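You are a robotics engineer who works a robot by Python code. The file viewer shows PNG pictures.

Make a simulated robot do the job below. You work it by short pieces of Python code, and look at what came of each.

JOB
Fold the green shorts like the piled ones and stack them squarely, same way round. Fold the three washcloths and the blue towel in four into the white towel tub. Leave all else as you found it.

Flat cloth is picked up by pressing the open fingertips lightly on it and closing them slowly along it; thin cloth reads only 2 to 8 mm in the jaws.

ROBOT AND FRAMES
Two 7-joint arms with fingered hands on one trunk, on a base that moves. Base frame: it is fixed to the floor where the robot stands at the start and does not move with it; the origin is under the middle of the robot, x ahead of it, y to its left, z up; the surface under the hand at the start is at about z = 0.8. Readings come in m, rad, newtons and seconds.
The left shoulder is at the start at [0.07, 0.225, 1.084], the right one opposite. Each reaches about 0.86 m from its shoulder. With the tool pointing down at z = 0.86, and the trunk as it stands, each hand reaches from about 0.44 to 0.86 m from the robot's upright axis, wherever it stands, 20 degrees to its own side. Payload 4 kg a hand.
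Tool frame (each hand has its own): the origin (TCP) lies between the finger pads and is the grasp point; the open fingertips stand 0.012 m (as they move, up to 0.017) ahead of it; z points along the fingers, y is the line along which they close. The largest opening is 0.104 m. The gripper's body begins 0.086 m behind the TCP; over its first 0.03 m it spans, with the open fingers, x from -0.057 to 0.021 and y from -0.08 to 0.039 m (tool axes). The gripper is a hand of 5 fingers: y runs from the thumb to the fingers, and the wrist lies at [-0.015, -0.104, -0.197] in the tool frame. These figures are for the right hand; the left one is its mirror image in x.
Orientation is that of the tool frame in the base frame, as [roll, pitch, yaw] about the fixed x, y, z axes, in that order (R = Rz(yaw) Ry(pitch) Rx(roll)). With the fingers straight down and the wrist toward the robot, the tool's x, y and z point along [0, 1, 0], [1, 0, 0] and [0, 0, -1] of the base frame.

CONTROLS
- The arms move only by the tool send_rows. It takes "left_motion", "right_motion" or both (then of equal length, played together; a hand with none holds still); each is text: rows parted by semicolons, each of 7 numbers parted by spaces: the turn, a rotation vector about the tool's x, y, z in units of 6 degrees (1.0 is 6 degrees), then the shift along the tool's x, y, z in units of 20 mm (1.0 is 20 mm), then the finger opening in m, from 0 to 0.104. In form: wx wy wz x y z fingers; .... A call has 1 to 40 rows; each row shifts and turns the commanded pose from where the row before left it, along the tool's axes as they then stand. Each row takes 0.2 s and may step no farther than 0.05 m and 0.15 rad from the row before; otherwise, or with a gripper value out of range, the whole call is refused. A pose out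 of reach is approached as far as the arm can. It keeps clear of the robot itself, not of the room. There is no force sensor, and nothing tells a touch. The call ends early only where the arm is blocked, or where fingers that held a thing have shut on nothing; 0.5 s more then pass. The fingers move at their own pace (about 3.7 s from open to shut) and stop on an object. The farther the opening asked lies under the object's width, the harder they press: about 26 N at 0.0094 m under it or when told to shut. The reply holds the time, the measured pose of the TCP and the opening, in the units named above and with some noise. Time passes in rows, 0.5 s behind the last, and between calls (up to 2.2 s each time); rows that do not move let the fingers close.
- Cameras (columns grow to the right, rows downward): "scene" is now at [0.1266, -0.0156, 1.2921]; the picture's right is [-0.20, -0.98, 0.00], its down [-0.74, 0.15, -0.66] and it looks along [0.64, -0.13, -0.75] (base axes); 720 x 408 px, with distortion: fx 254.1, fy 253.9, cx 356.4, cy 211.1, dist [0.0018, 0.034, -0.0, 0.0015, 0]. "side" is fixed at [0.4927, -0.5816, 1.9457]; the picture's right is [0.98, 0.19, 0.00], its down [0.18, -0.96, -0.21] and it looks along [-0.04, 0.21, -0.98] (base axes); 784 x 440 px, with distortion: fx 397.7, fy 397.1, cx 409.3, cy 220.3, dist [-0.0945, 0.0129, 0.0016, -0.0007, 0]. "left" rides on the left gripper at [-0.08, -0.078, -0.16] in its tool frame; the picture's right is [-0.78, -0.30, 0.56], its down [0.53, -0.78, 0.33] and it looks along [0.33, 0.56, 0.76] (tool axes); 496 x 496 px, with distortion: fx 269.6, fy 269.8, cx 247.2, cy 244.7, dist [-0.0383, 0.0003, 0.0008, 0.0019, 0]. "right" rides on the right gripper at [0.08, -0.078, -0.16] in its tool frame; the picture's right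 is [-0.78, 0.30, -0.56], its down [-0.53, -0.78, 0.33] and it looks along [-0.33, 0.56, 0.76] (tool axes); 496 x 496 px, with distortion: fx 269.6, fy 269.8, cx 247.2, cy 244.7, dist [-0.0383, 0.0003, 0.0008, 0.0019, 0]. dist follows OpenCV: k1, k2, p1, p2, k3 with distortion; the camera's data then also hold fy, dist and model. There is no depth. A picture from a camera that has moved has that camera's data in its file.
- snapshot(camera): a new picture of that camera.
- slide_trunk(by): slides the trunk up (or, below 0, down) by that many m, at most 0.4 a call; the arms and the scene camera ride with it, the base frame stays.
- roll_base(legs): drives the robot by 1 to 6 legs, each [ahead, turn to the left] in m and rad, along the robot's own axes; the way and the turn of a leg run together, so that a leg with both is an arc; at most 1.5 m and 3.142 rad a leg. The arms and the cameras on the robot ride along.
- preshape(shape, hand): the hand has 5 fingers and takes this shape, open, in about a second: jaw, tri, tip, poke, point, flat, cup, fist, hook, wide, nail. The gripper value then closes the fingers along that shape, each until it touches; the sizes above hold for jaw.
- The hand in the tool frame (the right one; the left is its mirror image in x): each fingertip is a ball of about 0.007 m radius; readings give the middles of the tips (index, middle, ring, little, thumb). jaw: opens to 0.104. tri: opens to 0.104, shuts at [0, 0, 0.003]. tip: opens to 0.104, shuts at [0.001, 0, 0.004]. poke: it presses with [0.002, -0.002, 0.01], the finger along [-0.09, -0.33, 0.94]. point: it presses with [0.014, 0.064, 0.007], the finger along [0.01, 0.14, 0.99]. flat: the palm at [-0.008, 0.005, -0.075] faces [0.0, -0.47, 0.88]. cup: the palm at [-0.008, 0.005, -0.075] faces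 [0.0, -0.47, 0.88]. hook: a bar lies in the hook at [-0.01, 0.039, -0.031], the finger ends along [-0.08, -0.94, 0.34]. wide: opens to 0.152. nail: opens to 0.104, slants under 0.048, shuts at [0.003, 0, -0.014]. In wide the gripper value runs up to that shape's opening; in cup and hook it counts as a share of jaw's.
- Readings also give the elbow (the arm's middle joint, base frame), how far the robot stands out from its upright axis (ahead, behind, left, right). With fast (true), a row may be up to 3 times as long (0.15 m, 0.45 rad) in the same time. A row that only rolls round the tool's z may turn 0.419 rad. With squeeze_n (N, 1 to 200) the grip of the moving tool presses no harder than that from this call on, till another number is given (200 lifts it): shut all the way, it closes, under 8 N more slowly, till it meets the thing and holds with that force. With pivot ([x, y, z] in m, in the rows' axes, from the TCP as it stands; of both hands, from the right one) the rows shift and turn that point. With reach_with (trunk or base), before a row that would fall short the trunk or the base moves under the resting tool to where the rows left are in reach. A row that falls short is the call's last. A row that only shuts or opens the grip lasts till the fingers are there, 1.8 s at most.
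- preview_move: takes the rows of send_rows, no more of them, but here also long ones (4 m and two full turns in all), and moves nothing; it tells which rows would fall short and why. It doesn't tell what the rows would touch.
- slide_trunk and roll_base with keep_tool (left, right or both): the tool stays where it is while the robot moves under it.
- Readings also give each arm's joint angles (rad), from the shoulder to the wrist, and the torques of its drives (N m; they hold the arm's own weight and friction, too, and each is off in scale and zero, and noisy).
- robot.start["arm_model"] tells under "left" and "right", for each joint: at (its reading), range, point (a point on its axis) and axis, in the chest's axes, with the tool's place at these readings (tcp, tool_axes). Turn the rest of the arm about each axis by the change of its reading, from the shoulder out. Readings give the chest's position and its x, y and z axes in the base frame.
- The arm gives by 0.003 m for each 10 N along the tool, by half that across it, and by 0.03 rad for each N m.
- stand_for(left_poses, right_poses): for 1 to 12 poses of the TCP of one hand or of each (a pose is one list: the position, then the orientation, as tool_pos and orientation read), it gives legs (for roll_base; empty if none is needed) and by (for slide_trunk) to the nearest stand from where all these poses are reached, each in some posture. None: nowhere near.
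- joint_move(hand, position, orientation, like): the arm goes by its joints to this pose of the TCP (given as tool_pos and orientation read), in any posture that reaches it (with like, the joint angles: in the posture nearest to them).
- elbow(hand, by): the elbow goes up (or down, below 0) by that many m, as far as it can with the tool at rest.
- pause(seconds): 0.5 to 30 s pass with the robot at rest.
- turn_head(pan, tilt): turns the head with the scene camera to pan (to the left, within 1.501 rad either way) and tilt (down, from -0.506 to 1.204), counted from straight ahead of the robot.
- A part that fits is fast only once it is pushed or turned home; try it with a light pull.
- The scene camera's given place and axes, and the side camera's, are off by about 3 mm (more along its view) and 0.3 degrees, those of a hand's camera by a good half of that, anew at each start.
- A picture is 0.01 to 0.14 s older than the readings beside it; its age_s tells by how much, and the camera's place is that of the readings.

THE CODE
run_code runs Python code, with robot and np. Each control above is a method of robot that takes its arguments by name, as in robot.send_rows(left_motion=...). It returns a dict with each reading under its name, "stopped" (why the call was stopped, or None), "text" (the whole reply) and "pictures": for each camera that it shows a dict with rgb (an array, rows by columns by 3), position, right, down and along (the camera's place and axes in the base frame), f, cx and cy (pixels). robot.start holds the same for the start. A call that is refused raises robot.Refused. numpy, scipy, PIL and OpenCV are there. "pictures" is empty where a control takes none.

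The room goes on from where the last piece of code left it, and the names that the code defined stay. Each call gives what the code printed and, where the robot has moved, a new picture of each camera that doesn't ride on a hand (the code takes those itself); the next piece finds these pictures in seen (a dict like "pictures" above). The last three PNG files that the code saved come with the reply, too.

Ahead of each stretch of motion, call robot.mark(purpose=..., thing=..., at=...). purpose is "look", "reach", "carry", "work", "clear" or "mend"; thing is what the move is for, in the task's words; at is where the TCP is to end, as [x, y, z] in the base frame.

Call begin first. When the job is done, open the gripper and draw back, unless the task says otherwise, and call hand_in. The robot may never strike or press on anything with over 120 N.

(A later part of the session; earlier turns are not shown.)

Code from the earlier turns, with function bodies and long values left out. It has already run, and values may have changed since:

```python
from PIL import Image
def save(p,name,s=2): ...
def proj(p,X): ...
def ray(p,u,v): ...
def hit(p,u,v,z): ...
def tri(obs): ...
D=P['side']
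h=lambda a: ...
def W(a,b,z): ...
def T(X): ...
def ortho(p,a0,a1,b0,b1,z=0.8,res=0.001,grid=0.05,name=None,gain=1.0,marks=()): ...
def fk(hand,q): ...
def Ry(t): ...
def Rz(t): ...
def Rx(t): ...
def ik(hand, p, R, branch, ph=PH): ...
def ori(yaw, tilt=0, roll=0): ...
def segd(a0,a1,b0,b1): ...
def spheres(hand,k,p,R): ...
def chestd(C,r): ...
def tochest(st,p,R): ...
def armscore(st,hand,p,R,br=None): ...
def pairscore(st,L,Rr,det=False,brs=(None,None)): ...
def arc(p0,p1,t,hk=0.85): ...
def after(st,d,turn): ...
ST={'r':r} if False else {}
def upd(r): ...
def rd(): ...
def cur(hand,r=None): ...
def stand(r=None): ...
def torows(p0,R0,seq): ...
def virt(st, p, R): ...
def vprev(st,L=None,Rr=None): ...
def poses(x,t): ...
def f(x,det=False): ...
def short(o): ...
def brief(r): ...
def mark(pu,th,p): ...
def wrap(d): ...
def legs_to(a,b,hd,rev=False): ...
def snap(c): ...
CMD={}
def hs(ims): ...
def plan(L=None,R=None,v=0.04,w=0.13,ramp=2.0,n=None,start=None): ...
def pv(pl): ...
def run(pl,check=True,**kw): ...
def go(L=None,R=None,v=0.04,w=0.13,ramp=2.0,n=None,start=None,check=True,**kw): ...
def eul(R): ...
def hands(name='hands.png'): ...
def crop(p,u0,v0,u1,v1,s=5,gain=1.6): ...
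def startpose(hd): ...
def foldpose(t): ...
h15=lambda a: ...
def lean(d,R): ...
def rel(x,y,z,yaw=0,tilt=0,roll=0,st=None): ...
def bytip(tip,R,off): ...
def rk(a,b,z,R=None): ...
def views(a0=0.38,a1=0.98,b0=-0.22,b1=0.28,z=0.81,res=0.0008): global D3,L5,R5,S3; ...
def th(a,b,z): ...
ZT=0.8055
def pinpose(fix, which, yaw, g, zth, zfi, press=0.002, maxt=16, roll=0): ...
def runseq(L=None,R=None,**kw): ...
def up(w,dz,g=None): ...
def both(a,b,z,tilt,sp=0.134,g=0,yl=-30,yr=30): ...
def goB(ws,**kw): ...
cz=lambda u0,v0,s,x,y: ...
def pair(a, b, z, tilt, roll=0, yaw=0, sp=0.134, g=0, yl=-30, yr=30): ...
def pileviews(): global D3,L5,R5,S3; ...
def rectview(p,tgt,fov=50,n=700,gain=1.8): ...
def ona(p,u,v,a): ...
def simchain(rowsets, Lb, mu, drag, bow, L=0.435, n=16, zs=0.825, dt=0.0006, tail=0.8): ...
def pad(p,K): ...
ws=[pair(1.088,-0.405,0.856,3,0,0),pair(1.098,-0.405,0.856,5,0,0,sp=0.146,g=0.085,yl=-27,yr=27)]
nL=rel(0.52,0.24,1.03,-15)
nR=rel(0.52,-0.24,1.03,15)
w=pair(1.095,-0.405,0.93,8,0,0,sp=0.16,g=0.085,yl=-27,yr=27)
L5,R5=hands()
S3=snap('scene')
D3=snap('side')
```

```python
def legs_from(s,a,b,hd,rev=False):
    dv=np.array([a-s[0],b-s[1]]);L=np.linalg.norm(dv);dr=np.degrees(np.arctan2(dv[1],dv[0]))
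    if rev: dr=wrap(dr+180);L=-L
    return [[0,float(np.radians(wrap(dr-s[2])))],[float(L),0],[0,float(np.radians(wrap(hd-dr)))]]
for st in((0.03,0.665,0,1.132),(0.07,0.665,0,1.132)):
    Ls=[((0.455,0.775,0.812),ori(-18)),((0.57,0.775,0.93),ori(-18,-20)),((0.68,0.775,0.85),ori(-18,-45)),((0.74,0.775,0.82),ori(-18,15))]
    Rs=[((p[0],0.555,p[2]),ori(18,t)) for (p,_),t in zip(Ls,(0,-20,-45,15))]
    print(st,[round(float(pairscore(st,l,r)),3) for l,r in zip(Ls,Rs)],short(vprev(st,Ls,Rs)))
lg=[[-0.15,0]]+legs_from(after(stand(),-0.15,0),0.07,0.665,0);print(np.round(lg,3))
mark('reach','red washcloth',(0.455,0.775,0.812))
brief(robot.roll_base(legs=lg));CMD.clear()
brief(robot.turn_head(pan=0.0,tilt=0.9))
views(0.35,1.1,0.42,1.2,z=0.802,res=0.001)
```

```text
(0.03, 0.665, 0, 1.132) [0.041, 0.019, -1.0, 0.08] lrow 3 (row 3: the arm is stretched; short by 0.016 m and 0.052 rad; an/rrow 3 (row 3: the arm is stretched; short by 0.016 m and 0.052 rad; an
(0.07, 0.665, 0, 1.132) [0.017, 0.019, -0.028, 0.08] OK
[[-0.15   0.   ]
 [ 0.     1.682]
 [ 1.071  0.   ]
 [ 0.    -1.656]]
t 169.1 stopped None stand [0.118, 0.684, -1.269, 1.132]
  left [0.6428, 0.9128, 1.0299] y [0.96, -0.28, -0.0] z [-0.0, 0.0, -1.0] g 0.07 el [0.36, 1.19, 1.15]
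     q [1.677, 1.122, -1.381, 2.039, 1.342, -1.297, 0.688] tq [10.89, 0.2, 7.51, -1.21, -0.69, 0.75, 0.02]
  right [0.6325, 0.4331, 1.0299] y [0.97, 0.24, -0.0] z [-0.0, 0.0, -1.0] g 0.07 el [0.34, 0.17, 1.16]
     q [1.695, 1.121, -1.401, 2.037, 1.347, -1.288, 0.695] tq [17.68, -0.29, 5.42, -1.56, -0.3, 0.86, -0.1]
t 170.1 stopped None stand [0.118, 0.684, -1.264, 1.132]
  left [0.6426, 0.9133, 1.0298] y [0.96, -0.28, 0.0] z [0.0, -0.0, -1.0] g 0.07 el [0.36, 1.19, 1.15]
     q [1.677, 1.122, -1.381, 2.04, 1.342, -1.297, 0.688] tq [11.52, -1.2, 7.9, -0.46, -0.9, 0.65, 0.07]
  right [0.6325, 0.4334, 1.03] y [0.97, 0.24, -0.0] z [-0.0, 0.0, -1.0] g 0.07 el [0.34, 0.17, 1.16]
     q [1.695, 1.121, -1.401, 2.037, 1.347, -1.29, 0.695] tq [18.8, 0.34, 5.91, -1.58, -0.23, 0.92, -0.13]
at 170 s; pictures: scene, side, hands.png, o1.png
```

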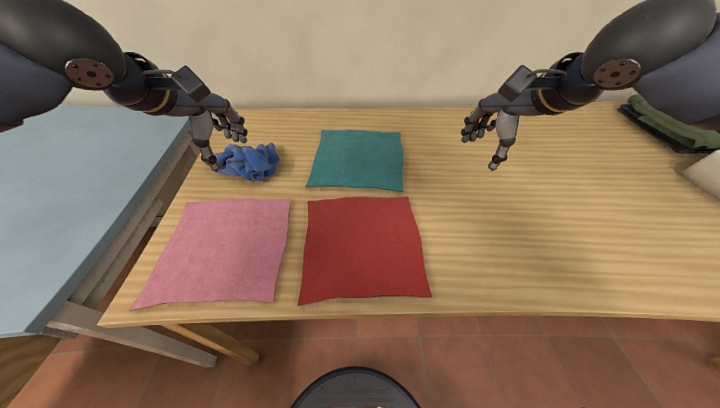

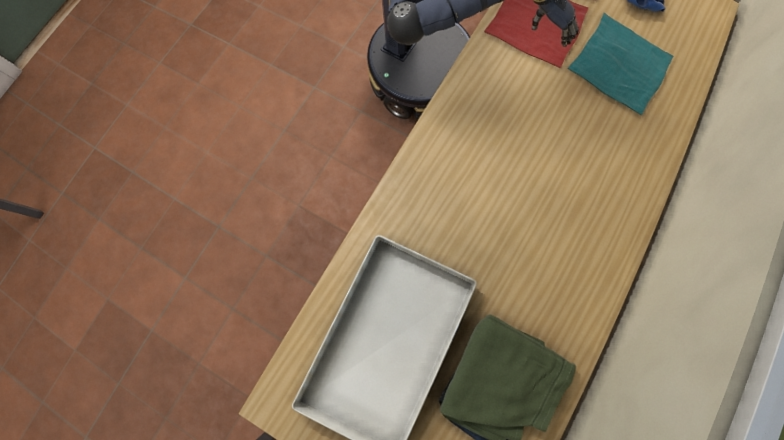

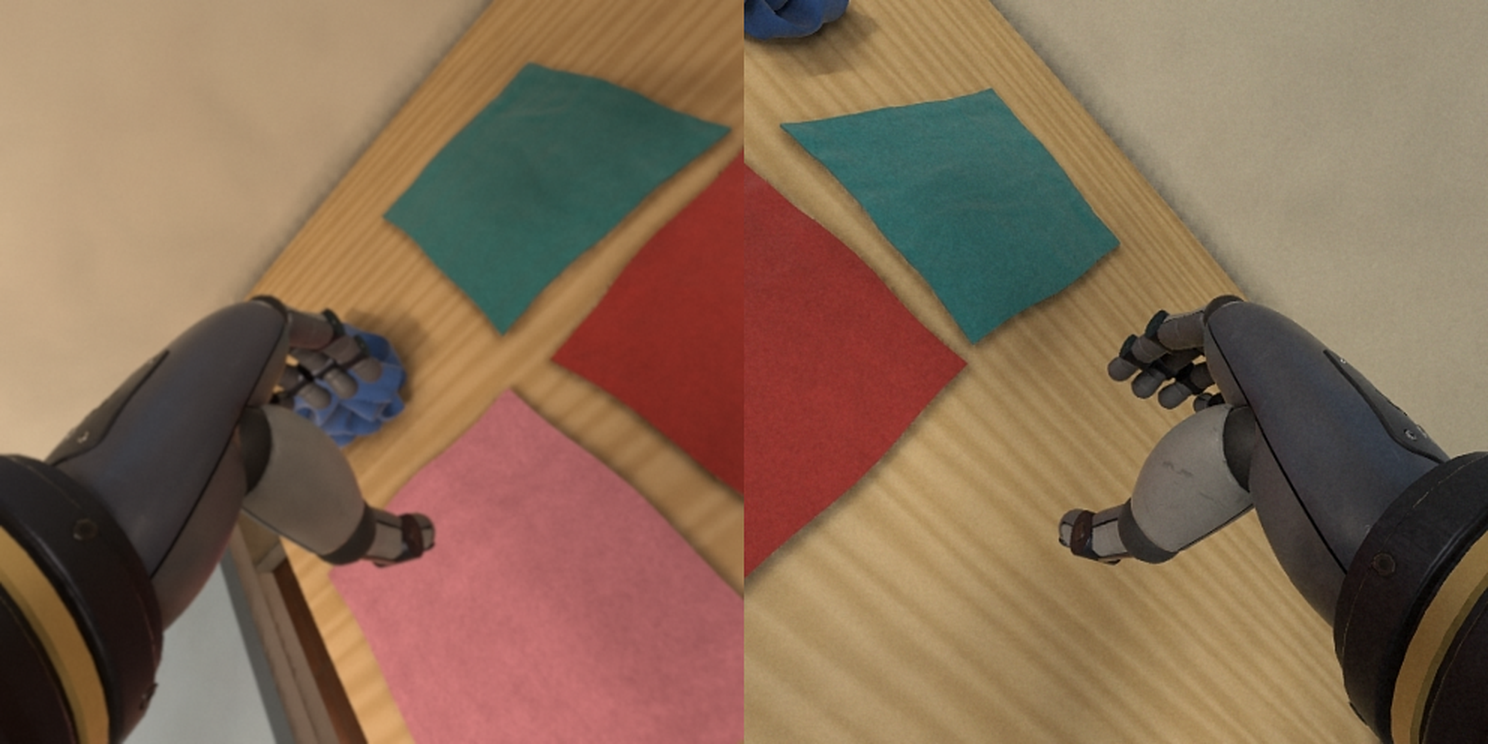

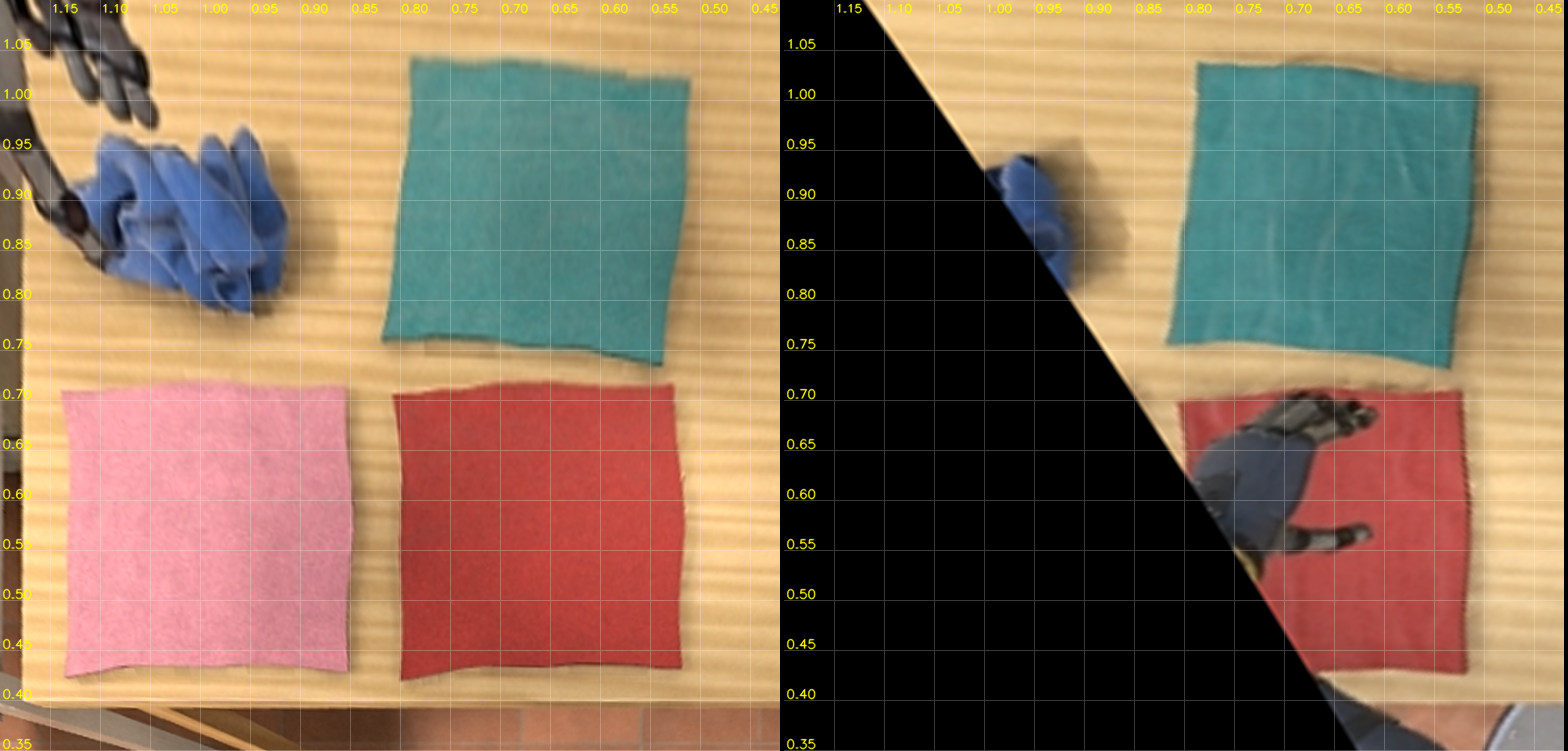

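```python
def wt(t,R): return Ry(-np.radians(t))@R   # fingers swing away from the robot for t>0
fL=(0.474,0.762);fR=(0.481,0.556)
wl=pinpose(fL,'f',-18,0.047,ZT,ZT+0.002,press=0.001);wr=pinpose(fR,'f',18,0.047,ZT,ZT+0.002,press=0.001)
s=stand()
for dz in(0,0.06,0.1):
    st=(s[0],s[1],s[2],s[3]+dz)
    Ls=[wl[:2],((0.57,0.765,0.93),wt(-20,ori(-18))),((0.68,0.765,0.85),wt(-45,ori(-18))),((0.74,0.765,0.82),wt(15,ori(-18)))]
    Rs=[wr[:2]]+[((p[0],0.555,p[2]),wt(t,ori(18))) for (p,_),t in zip(Ls[1:],(-20,-45,15))]
    print(dz,[round(float(pairscore(st,l,r)),3) for l,r in zip(Ls,Rs)],short(vprev(st,Ls,Rs)))
```

```text
0 [-1.0, 0.046, 0.046, 0.046] lrow 1, 2 (row 1: joint 4 at its end (1 is at the shoulder); short by 0/rrow 1 (row 1: joint 4 at its end (1 is at the shoulder); short by 0.10
0.06 [0.01, 0.046, 0.046, 0.046] OK
0.1 [0.01, 0.046, 0.046, 0.046] OK
at 170 s; pictures: scene, side
```

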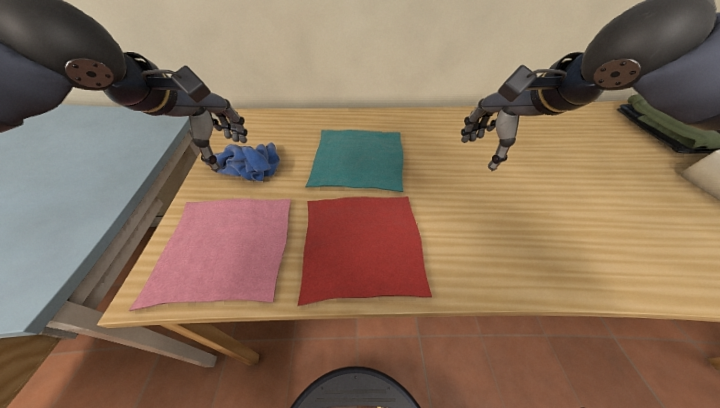

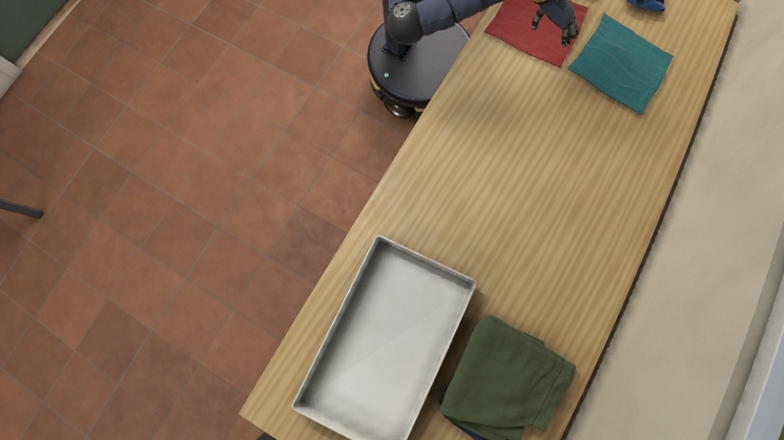

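```python
mark('reach','red washcloth',wl[0])
brief(robot.slide_trunk(by=0.09));CMD.clear()
go(L=[up(wl,0.07),up(wl,0.012),wl],R=[up(wr,0.07),up(wr,0.012),wr],v=0.04,ramp=3)
def tips(name='z.png'):
    global L5,R5
    L5=snap('left');R5=snap('right')
    Image.fromarray(hs([crop(L5,150,190,350,400,3.6,1.4),crop(R5,146,190,346,400,3.6,1.7)])).save(name)
tips('z0.png')
mark('work','red washcloth',wl[0])
gs=(0.042,0.037,0.032,0.027,0.022)
runseq(L=[pinpose(fL,'f',-18,g,ZT,ZT+0.002,press=0.001) for g in gs],R=[pinpose(fR,'f',18,g,ZT,ZT+0.002,press=0.001) for g in gs],squeeze_n=12)
print(ST['r']['left_fingertips'],ST['r']['right_fingertips'])
tips()
```

```text
t 171.8 stopped None stand [0.118, 0.684, -1.258, 1.223]
  left [0.6429, 0.9134, 1.1189] y [0.96, -0.28, -0.0] z [-0.0, 0.0, -1.0] g 0.07 el [0.36, 1.19, 1.24]
     q [1.667, 1.122, -1.375, 2.04, 1.335, -1.295, 0.689] tq [11.95, -1.01, 7.88, -0.48, -0.72, 0.53, 0.05]
  right [0.6326, 0.4336, 1.1191] y [0.97, 0.24, -0.0] z [-0.0, 0.0, -1.0] g 0.07 el [0.34, 0.17, 1.24]
     q [1.682, 1.121, -1.395, 2.039, 1.34, -1.29, 0.695] tq [19.27, 0.07, 5.79, -1.7, -0.28, 0.78, -0.11]
NOT RUN 14 ['left hand would fall short: row 6, 7, 8, 9, 10 (row 6: joint 4 at its end (1 is at the shoulder); short by 0.041 m and 0.017 rad; another posture of the arm reaches the last pose; with reach_with the robot looks for a place from which the rows are in reach)', 'right hand would fall short: row 6, 7, 8, 9, 10 (row 6: joint 4 at its end (1 is at the shoulder); short by 0.029 m and 0.017 rad; another posture of the arm reaches the last pose; with reach_with the robot looks for a place from which the rows are in reach)']
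Traceback (most recent call last):
  File "code72", line 4, in <module>
    go(L=[up(wl,0.07),up(wl,0.012),wl],R=[up(wr,0.07),up(wr,0.012),wr],v=0.04,ramp=3)
    ~~^^^^^^^^^^^^^^^^^^^^^^^^^^^^^^^^^^^^^^^^^^^^^^^^^^^^^^^^^^^^^^^^^^^^^^^^^^^^^^^
  File "code17", line 44, in go
    def go(L=None,R=None,v=0.04,w=0.13,ramp=2.0,n=None,start=None,check=True,**kw): return run(plan(L,R,v,w,ramp,n,start),check,**kw)
                                                                                           ~~~^^^^^^^^^^^^^^^^^^^^^^^^^^^^^^^^^^^^^^^
  File "code17", line 34, in run
    if not o[0].startswith('every'): print('NOT RUN',n,o);raise RuntimeError('preview')
                                                          ^^^^^^^^^^^^^^^^^^^^^^^^^^^^^
RuntimeError: preview
at 172 s; pictures: scene, side
```

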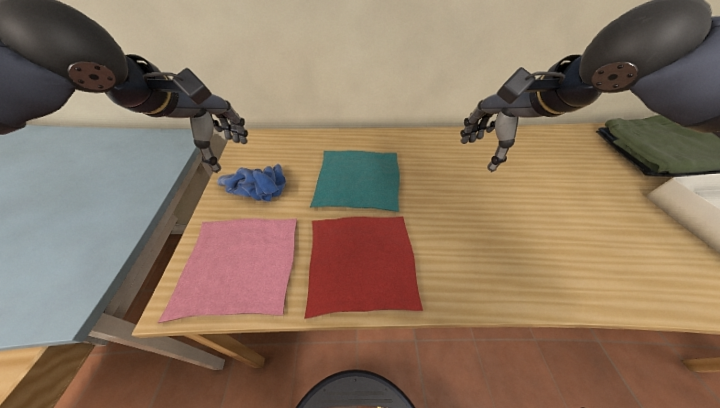

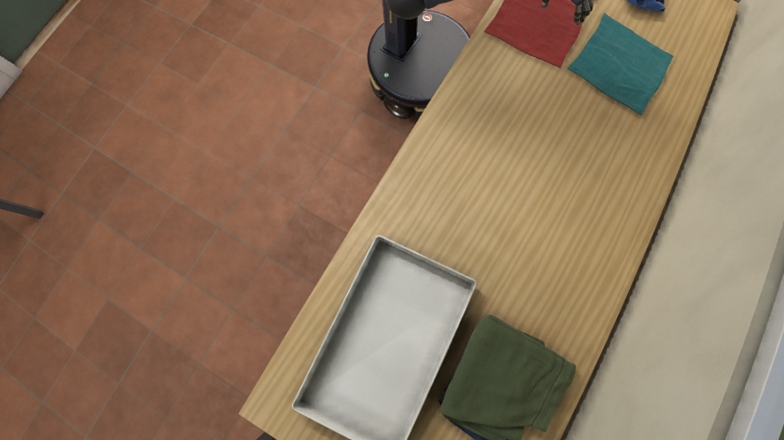

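```python
def off(w,da=0,db=0,dz=0,g=None): return (np.array(w[0])+[da,db,dz],w[1],w[2] if g is None else g)
go(L=[off(wl,0.08,0.02,0.09),off(wl,0.005,0,0.022),off(wl,0,0,0.008),wl],R=[off(wr,0.08,-0.02,0.09),off(wr,0.005,0,0.022),off(wr,0,0,0.008),wr],v=0.04,ramp=3)
def tips(name='z.png'):
    global L5,R5
    L5=snap('left');R5=snap('right')
    Image.fromarray(hs([crop(L5,150,190,350,400,3.6,1.4),crop(R5,146,190,346,400,3.6,1.7)])).save(name)
tips('z0.png')
mark('work','red washcloth',wl[0])
gs=(0.042,0.037,0.032,0.027,0.022)
runseq(L=[pinpose(fL,'f',-18,g,ZT,ZT+0.002,press=0.001) for g in gs],R=[pinpose(fR,'f',18,g,ZT,ZT+0.002,press=0.001) for g in gs],squeeze_n=12)
print(ST['r']['left_fingertips'],ST['r']['right_fingertips'])
tips()
```

```text
t 175.1 stopped None stand [0.117, 0.684, -1.258, 1.223]
  left [0.4443, 0.7712, 0.8133] y [0.95, -0.31, 0.05] z [0.05, -0.02, -1.0] g 0.0472 el [0.38, 1.12, 1.06]
     q [0.881, 0.784, -1.866, 2.374, -0.042, -1.386, 1.553] tq [5.36, 2.01, 2.8, 3.44, -0.06, 0.12, -0.04]
  right [0.4516, 0.5476, 0.8128] y [0.95, 0.31, 0.05] z [0.05, 0.01, -1.0] g 0.0476 el [0.33, 0.2, 1.08]
     q [0.876, 0.944, -1.827, 2.375, -0.035, -1.206, 1.468] tq [10.37, 5.52, 1.55, 2.74, -0.01, 0.14, -0.19]
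   err left [-0.5, -0.3, 4.3] mm 0.1 deg
   err right [-0.3, 1.1, 3.8] mm 0.25 deg
t 176.6 stopped None stand [0.118, 0.684, -1.264, 1.222]
  left [0.4568, 0.7663, 0.8114] y [0.95, -0.31, 0.09] z [0.08, -0.03, -1.0] g 0.0212 el [0.39, 1.12, 1.06]
     q [0.878, 0.777, -1.859, 2.346, -0.077, -1.361, 1.557] tq [6.55, 3.4, 3.4, 3.67, -0.51, -0.04, 0.0]
  right [0.4632, 0.5514, 0.8109] y [0.95, 0.31, 0.09] z [0.08, 0.03, -1.0] g 0.0236 el [0.34, 0.2, 1.08]
     q [0.867, 0.932, -1.817, 2.351, -0.075, -1.189, 1.475] tq [11.87, 4.57, 2.86, 3.74, -0.19, 0.21, -0.11]
   err left [0.2, -1.4, 2.4] mm 0.39 deg
   err right [-0.4, 1.0, 1.9] mm 0.41 deg
[[-0.0058, 0.0128, 0.0025], [0.011, 0.0157, 0.0014], [0.0268, 0.0147, 0.0007], [0.0427, 0.0166, -0.0115], [-0.002, -0.0063, -0.0008]] [[0.006, 0.0166, 0.0029], [-0.0107, 0.018, 0.0021], [-0.0295, 0.0161, -0.0002], [-0.043, 0.0177, -0.012], [0.001, -0.0103, 0.0013]]
at 177 s; pictures: scene, side, z0.png, z.png
```

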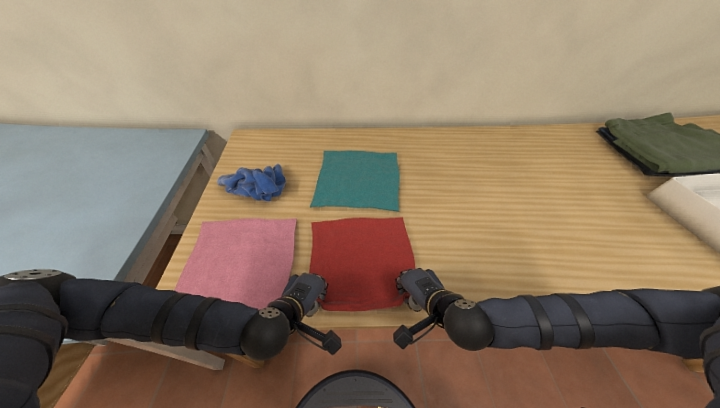

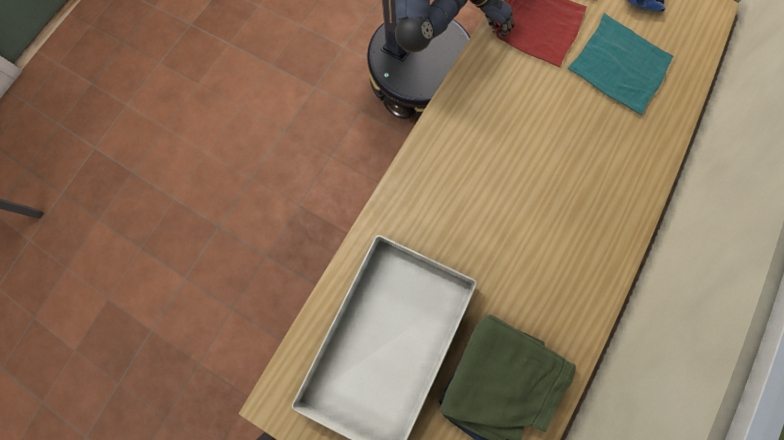

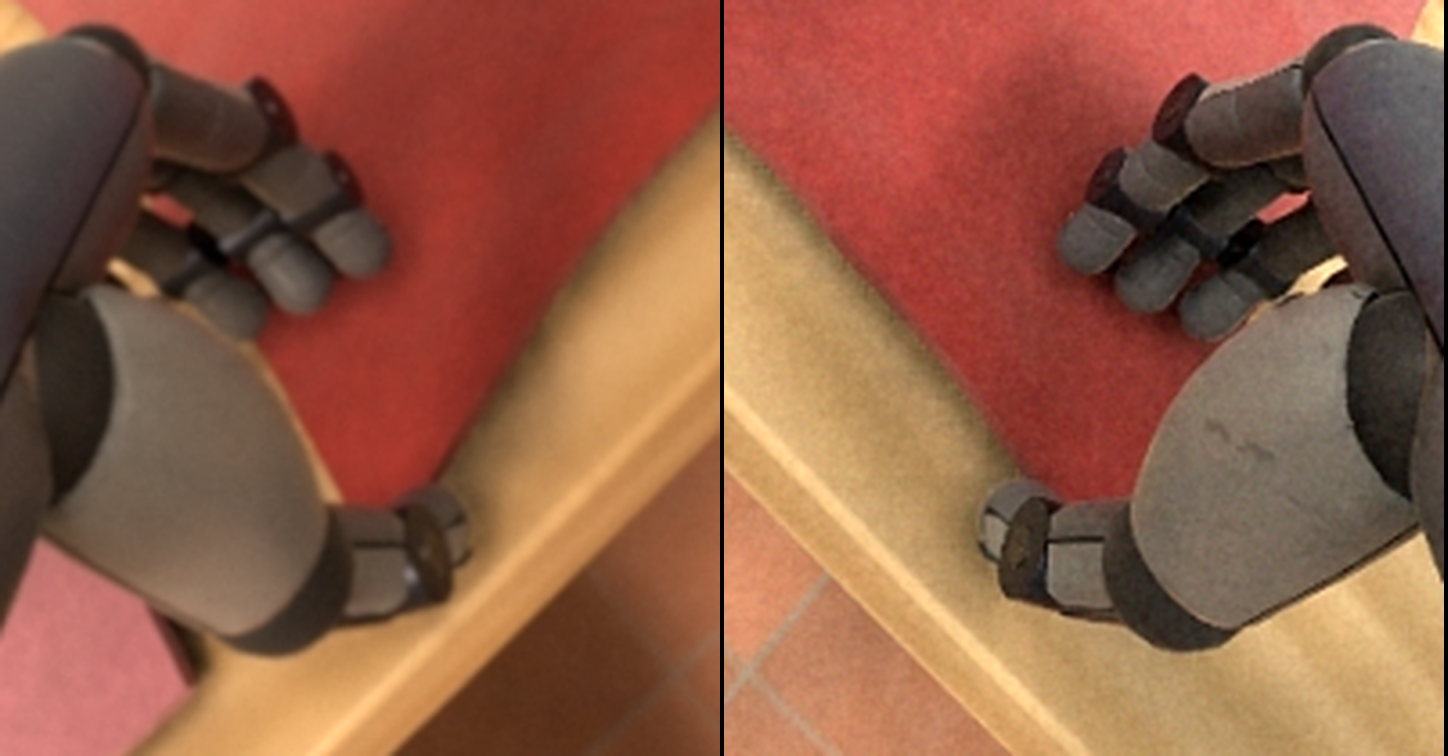

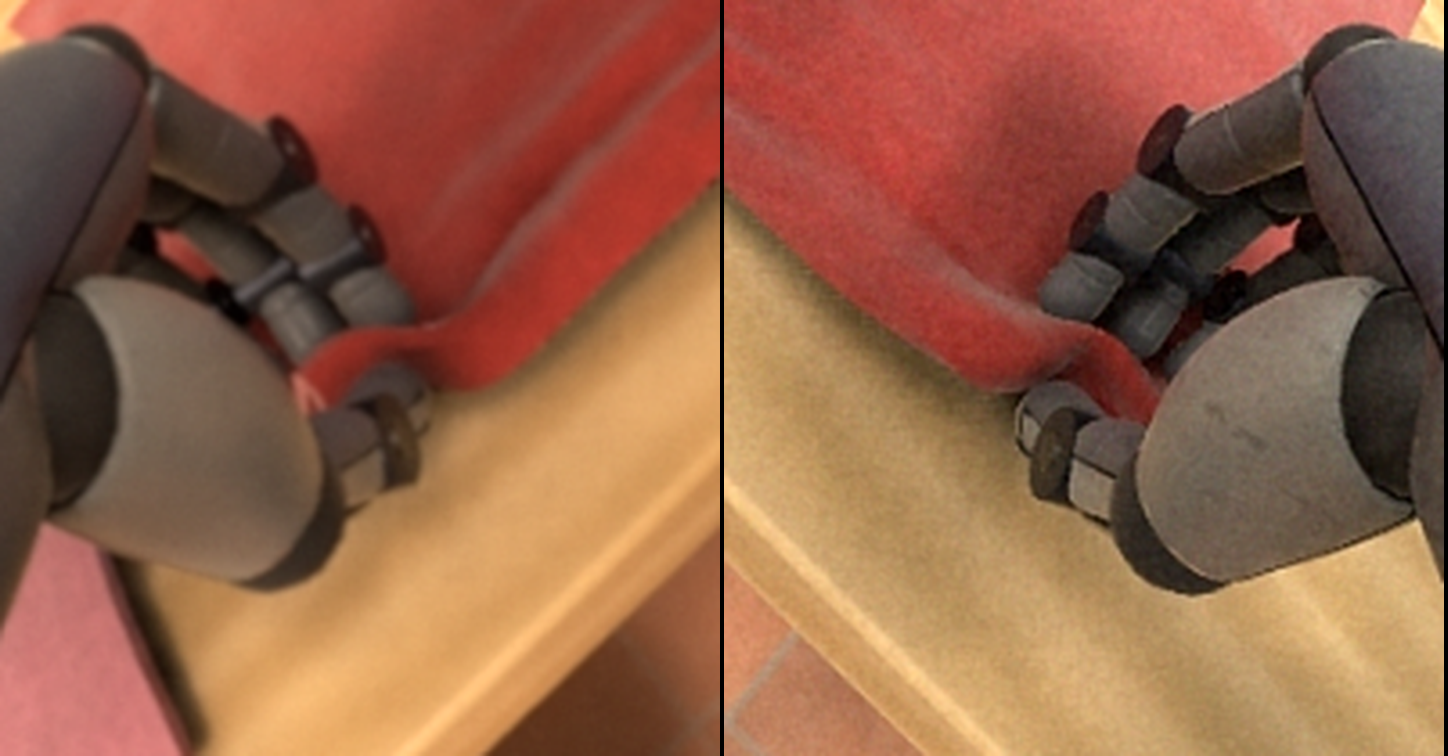

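```python
def endpinch(fix,which,yaw,zth,zfi,maxt=8):
    a=pinpose(fix,which,yaw,0.016,zth,zfi,press=0.0,maxt=maxt);b=pinpose(fix,which,yaw,0.008,zth,zfi,press=-0.0015,maxt=maxt)
    return [a,(b[0],b[1],0.0),(b[0],b[1],0.0)]
runseq(L=endpinch(fL,'f',-18,ZT,ZT+0.002,5),R=endpinch(fR,'f',18,ZT,ZT+0.002,5))
print(ST['r']['left_fingertips'],ST['r']['right_fingertips'])
go(L=[((0.478,0.765,0.84),wt(-3,ori(-18)),0),((0.505,0.766,0.885),wt(-12,ori(-18)),0)],R=[((0.485,0.552,0.84),wt(-3,ori(18)),0),((0.512,0.553,0.885),wt(-12,ori(18)),0)],v=0.025)
L5,R5=hands()
```

```text
t 177.7 stopped None stand [0.118, 0.684, -1.256, 1.222]
  left [0.4633, 0.765, 0.8131] y [0.95, -0.3, 0.09] z [0.08, -0.03, -1.0] g 0.0128 el [0.39, 1.12, 1.06]
     q [0.885, 0.771, -1.845, 2.337, -0.059, -1.361, 1.555] tq [7.94, 3.27, 4.09, 4.56, -1.05, 0.03, 0.07]
  right [0.4698, 0.5533, 0.813] y [0.95, 0.31, 0.09] z [0.08, 0.02, -1.0] g 0.0136 el [0.34, 0.2, 1.08]
     q [0.881, 0.923, -1.805, 2.34, -0.044, -1.187, 1.464] tq [13.83, 5.4, 2.79, 4.18, -0.46, 0.14, -0.1]
   err left [0.0, -0.5, 1.1] mm 0.23 deg
   err right [-0.4, 0.8, 1.0] mm 0.26 deg
[[-0.0057, 0.0105, 0.0029], [0.0113, 0.0123, 0.003], [0.0278, 0.0094, -0.0004], [0.0431, 0.0101, -0.0116], [-0.0012, -0.0062, 0.0003]] [[0.0058, 0.0124, 0.0034], [-0.0111, 0.0124, 0.003], [-0.0278, 0.0107, 0.0011], [-0.0435, 0.0132, -0.012], [0.0015, -0.0043, -0.0004]]
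t 179.4 stopped None stand [0.118, 0.684, -1.258, 1.221]
  left [0.5054, 0.7657, 0.8862] y [0.93, -0.31, -0.2] z [-0.21, 0.0, -0.98] g 0.0092 el [0.43, 1.12, 1.13]
     q [1.194, 0.78, -1.634, 2.283, 0.738, -1.311, 1.321] tq [10.48, 1.85, 6.59, 4.08, -0.93, 0.28, 0.18]
  right [0.5123, 0.5531, 0.8861] y [0.93, 0.31, -0.2] z [-0.21, -0.0, -0.98] g 0.0094 el [0.39, 0.21, 1.15]
     q [1.234, 0.894, -1.662, 2.271, 0.787, -1.196, 1.197] tq [17.91, 2.63, 4.69, 2.48, -0.34, 0.67, -0.05]
   err left [0.4, -0.3, 1.2] mm 0.15 deg
   err right [0.3, 0.1, 1.1] mm 0.14 deg
at 179 s; pictures: scene, side, hands.png
```

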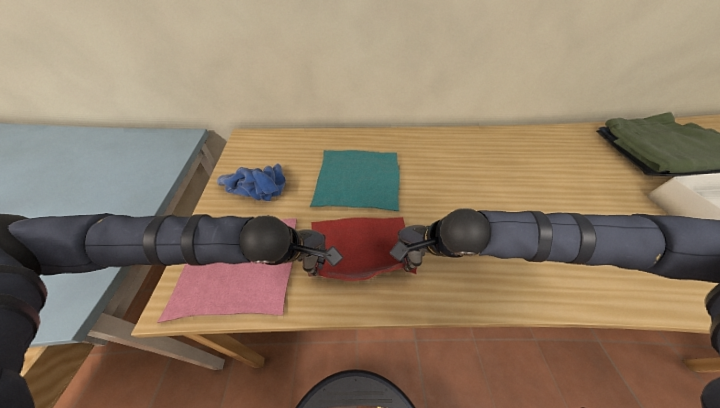

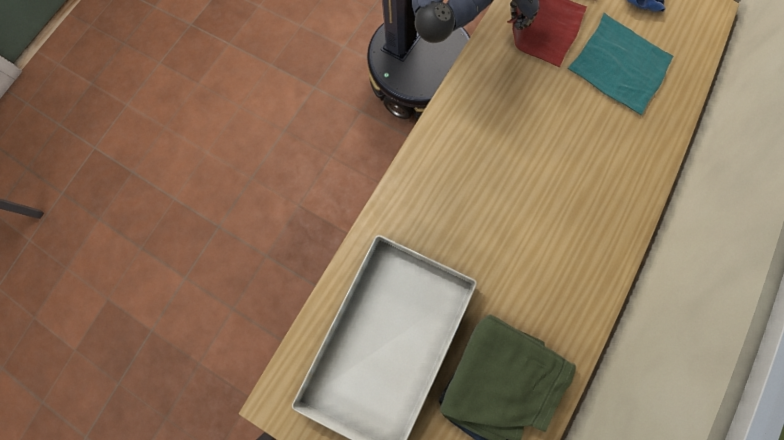

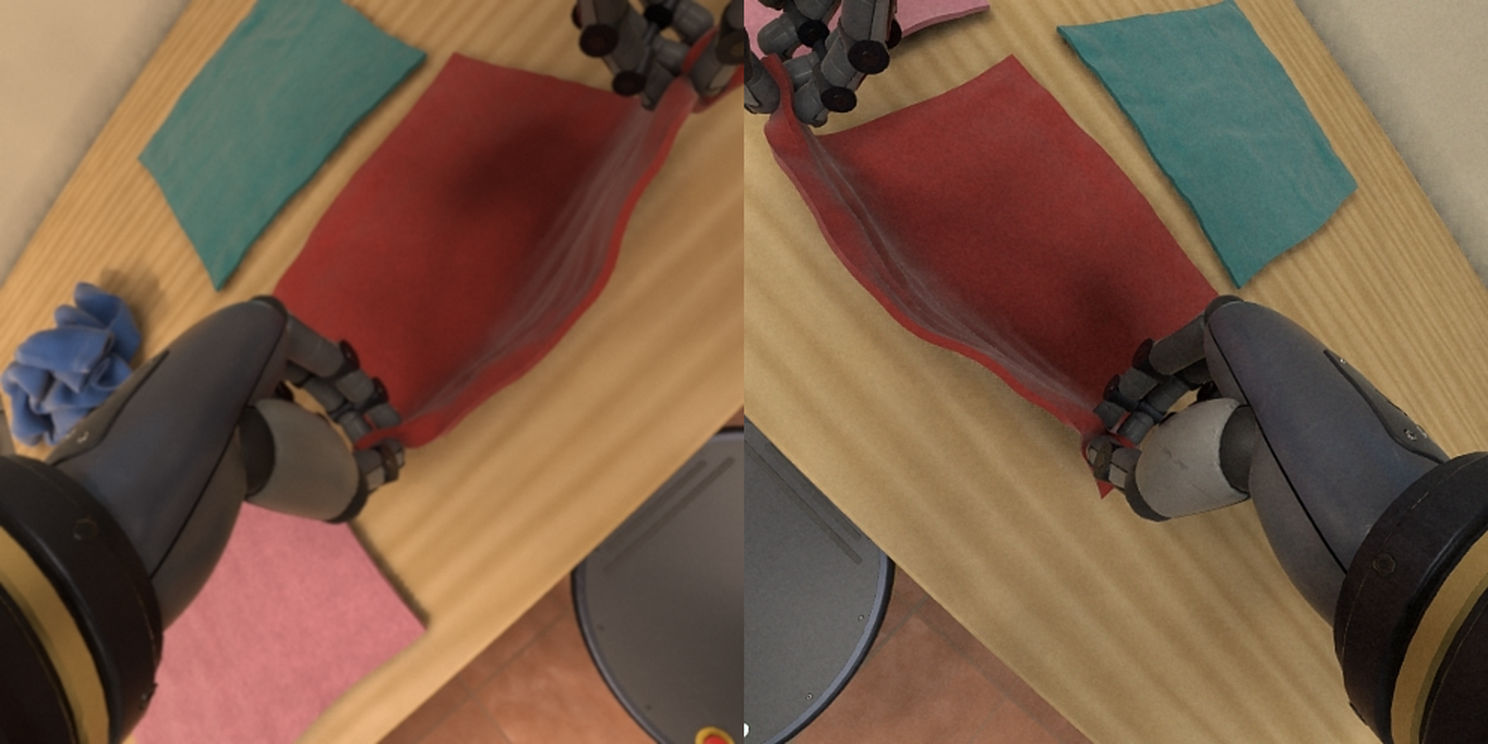

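```python
def LR(al,bl,ar,br,z,t,g,yaw=18): return ((al,bl,z),wt(t,ori(-yaw)),g),((ar,br,z),wt(t,ori(yaw)),g)
ws=[LR(0.56,0.769,0.566,0.556,0.91,-26,0),LR(0.625,0.772,0.631,0.559,0.89,-39,0),LR(0.668,0.774,0.675,0.561,0.838,-48,0)]
mark('work','red washcloth',ws[-1][0][0])
goB(ws,v=0.03,w=0.12)
tips('z0.png')
goB([LR(0.675,0.774,0.682,0.561,0.842,-48,0.035)],n=2,ramp=0)
tips()
```

```text
t 181.7 stopped None stand [0.118, 0.684, -1.258, 1.221]
  left [0.6673, 0.7743, 0.8392] y [0.64, -0.31, -0.71] z [-0.74, -0.01, -0.67] g 0.0056 el [0.5, 0.99, 1.11]
     q [1.227, 0.316, -1.492, 0.915, 1.611, -1.414, 0.351] tq [18.84, 0.58, 5.2, 2.21, -0.18, 0.02, 0.12]
  right [0.6747, 0.5613, 0.8397] y [0.64, 0.31, -0.7] z [-0.74, 0.0, -0.67] g 0.008 el [0.49, 0.38, 1.12]
     q [1.258, 0.276, -1.546, 0.808, 1.667, -1.415, 0.236] tq [30.2, 2.01, 4.01, 1.04, 0.2, 0.25, -0.1]
   err left [-0.7, 0.3, 1.2] mm 0.35 deg
   err right [-0.3, 0.3, 1.7] mm 0.35 deg
t 183.0 stopped None stand [0.118, 0.684, -1.258, 1.221]
  left [0.6753, 0.7734, 0.8425] y [0.64, -0.31, -0.7] z [-0.74, -0.01, -0.67] g 0.0322 el [0.5, 0.98, 1.12]
     q [1.236, 0.293, -1.487, 0.866, 1.613, -1.424, 0.326] tq [18.58, 0.81, 5.57, 2.13, -0.07, 0.09, 0.1]
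  right [0.6821, 0.5608, 0.8427] y [0.64, 0.31, -0.7] z [-0.74, 0.0, -0.67] g 0.0294 el [0.49, 0.39, 1.12]
     q [1.265, 0.253, -1.541, 0.756, 1.669, -1.426, 0.209] tq [29.82, 1.25, 3.8, 0.98, 0.23, 0.24, -0.11]
   err left [0.3, -0.6, 0.5] mm 0.37 deg
   err right [0.1, -0.2, 0.7] mm 0.27 deg
at 183 s; pictures: scene, side, z0.png, z.png
```

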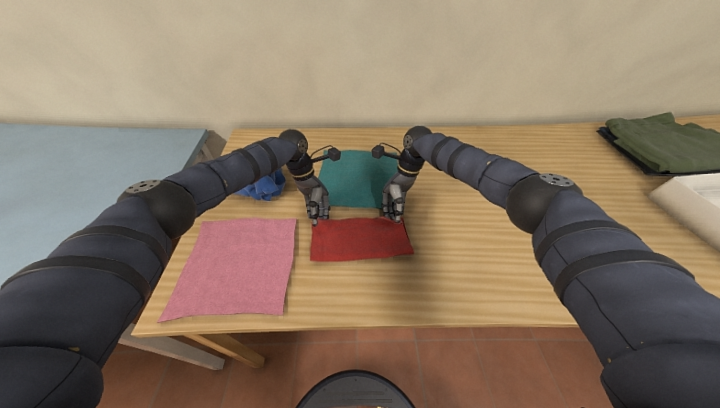

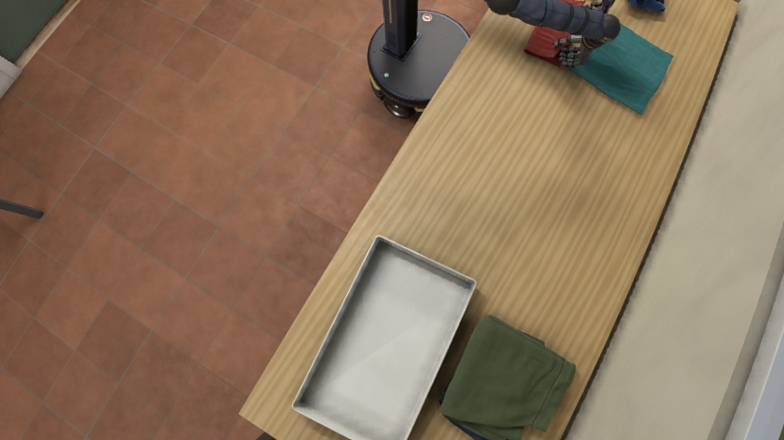

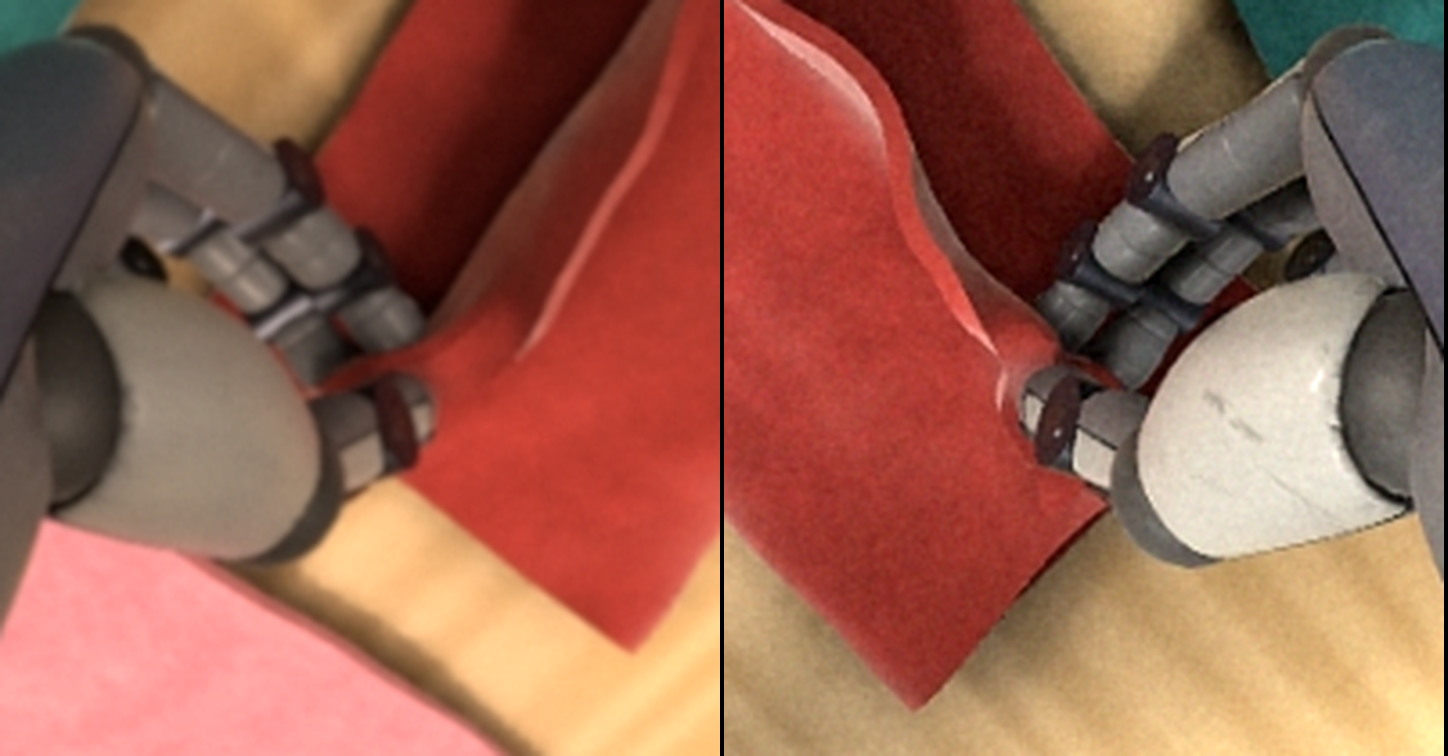

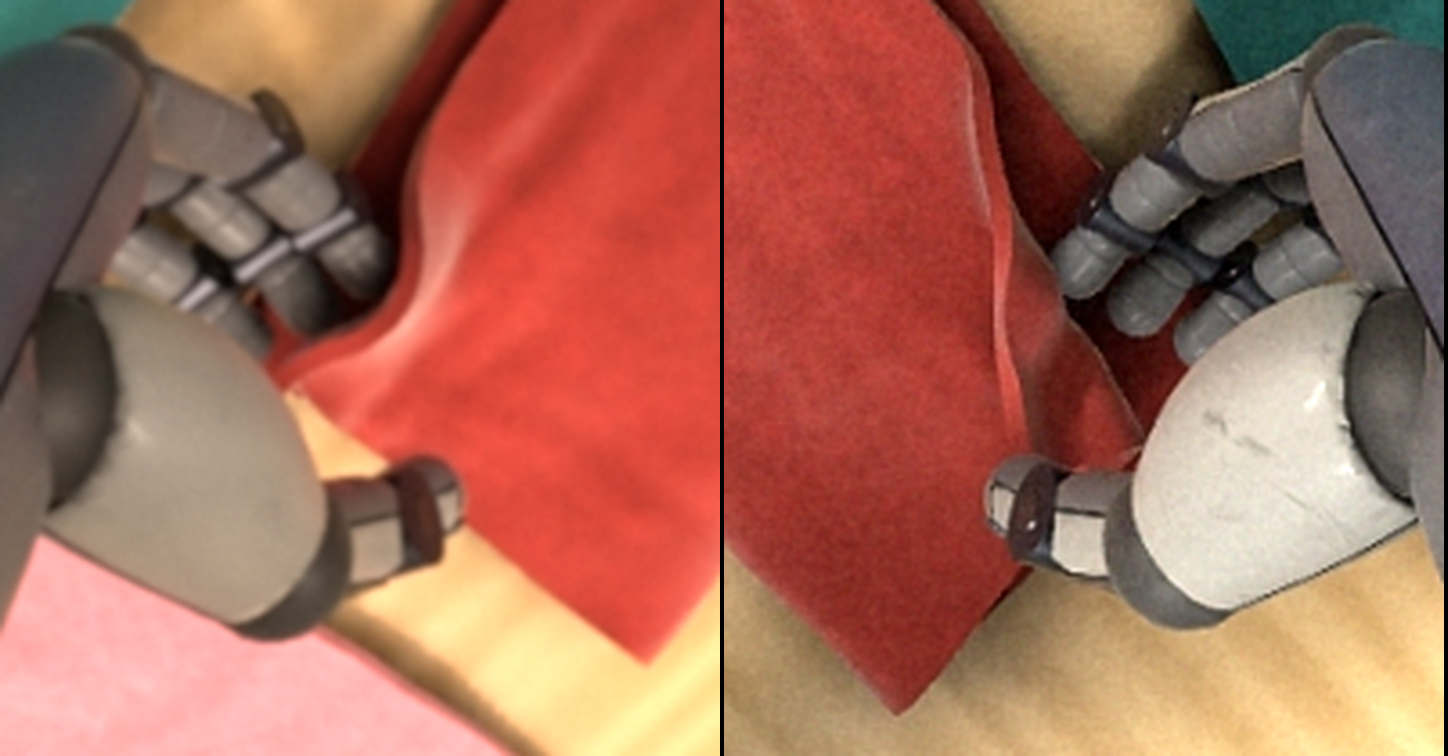

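```python
def tipat(which,tip,R,g):
    o=np.array([0,-g/2-0.0075,0.003]) if which=='t' else np.array([0,g/2+0.007,0.004])
    return (np.array(tip,float)-R@o,R,g)
def thLR(al,bl,ar,br,z,t,g,yaw=18): return tipat('t',(al,bl,z),wt(t,ori(-yaw)),g),tipat('t',(ar,br,z),wt(t,ori(yaw)),g)
ws=[thLR(0.668,0.781,0.675,0.554,0.858,-25,0.05),thLR(0.655,0.781,0.655,0.552,0.842,10,0.05)]
mark('work','red washcloth',ws[-1][0][0])
goB(ws,v=0.03,w=0.14,ramp=1)
tips();S3=snap('scene')
Image.fromarray(hs([ortho(L5,0.5,0.78,0.48,0.86,z=0.808,res=0.0006),ortho(R5,0.5,0.78,0.48,0.86,z=0.808,res=0.0006,gain=1.3)])).save('o1.png')
```

```text
t 185.5 stopped None stand [0.118, 0.685, -1.258, 1.221]
  left [0.6852, 0.7714, 0.8509] y [0.94, -0.31, 0.16] z [0.17, -0.0, -0.98] g 0.049 el [0.44, 1.09, 1.11]
     q [1.145, 0.681, -1.646, 1.833, 0.342, -0.981, 1.251] tq [13.71, 0.86, 7.09, 3.2, -1.16, 0.25, 0.19]
  right [0.685, 0.5626, 0.8519] y [0.94, 0.31, 0.17] z [0.18, 0.0, -0.98] g 0.047 el [0.42, 0.25, 1.12]
     q [1.168, 0.716, -1.667, 1.824, 0.365, -0.902, 1.213] tq [22.46, 2.39, 5.29, 1.97, -0.33, 0.61, -0.08]
   err left [0.2, 0.5, 0.6] mm 0.19 deg
   err right [0.1, 0.6, 1.6] mm 0.4 deg
at 185 s; pictures: scene, side, z.png, o1.png
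```

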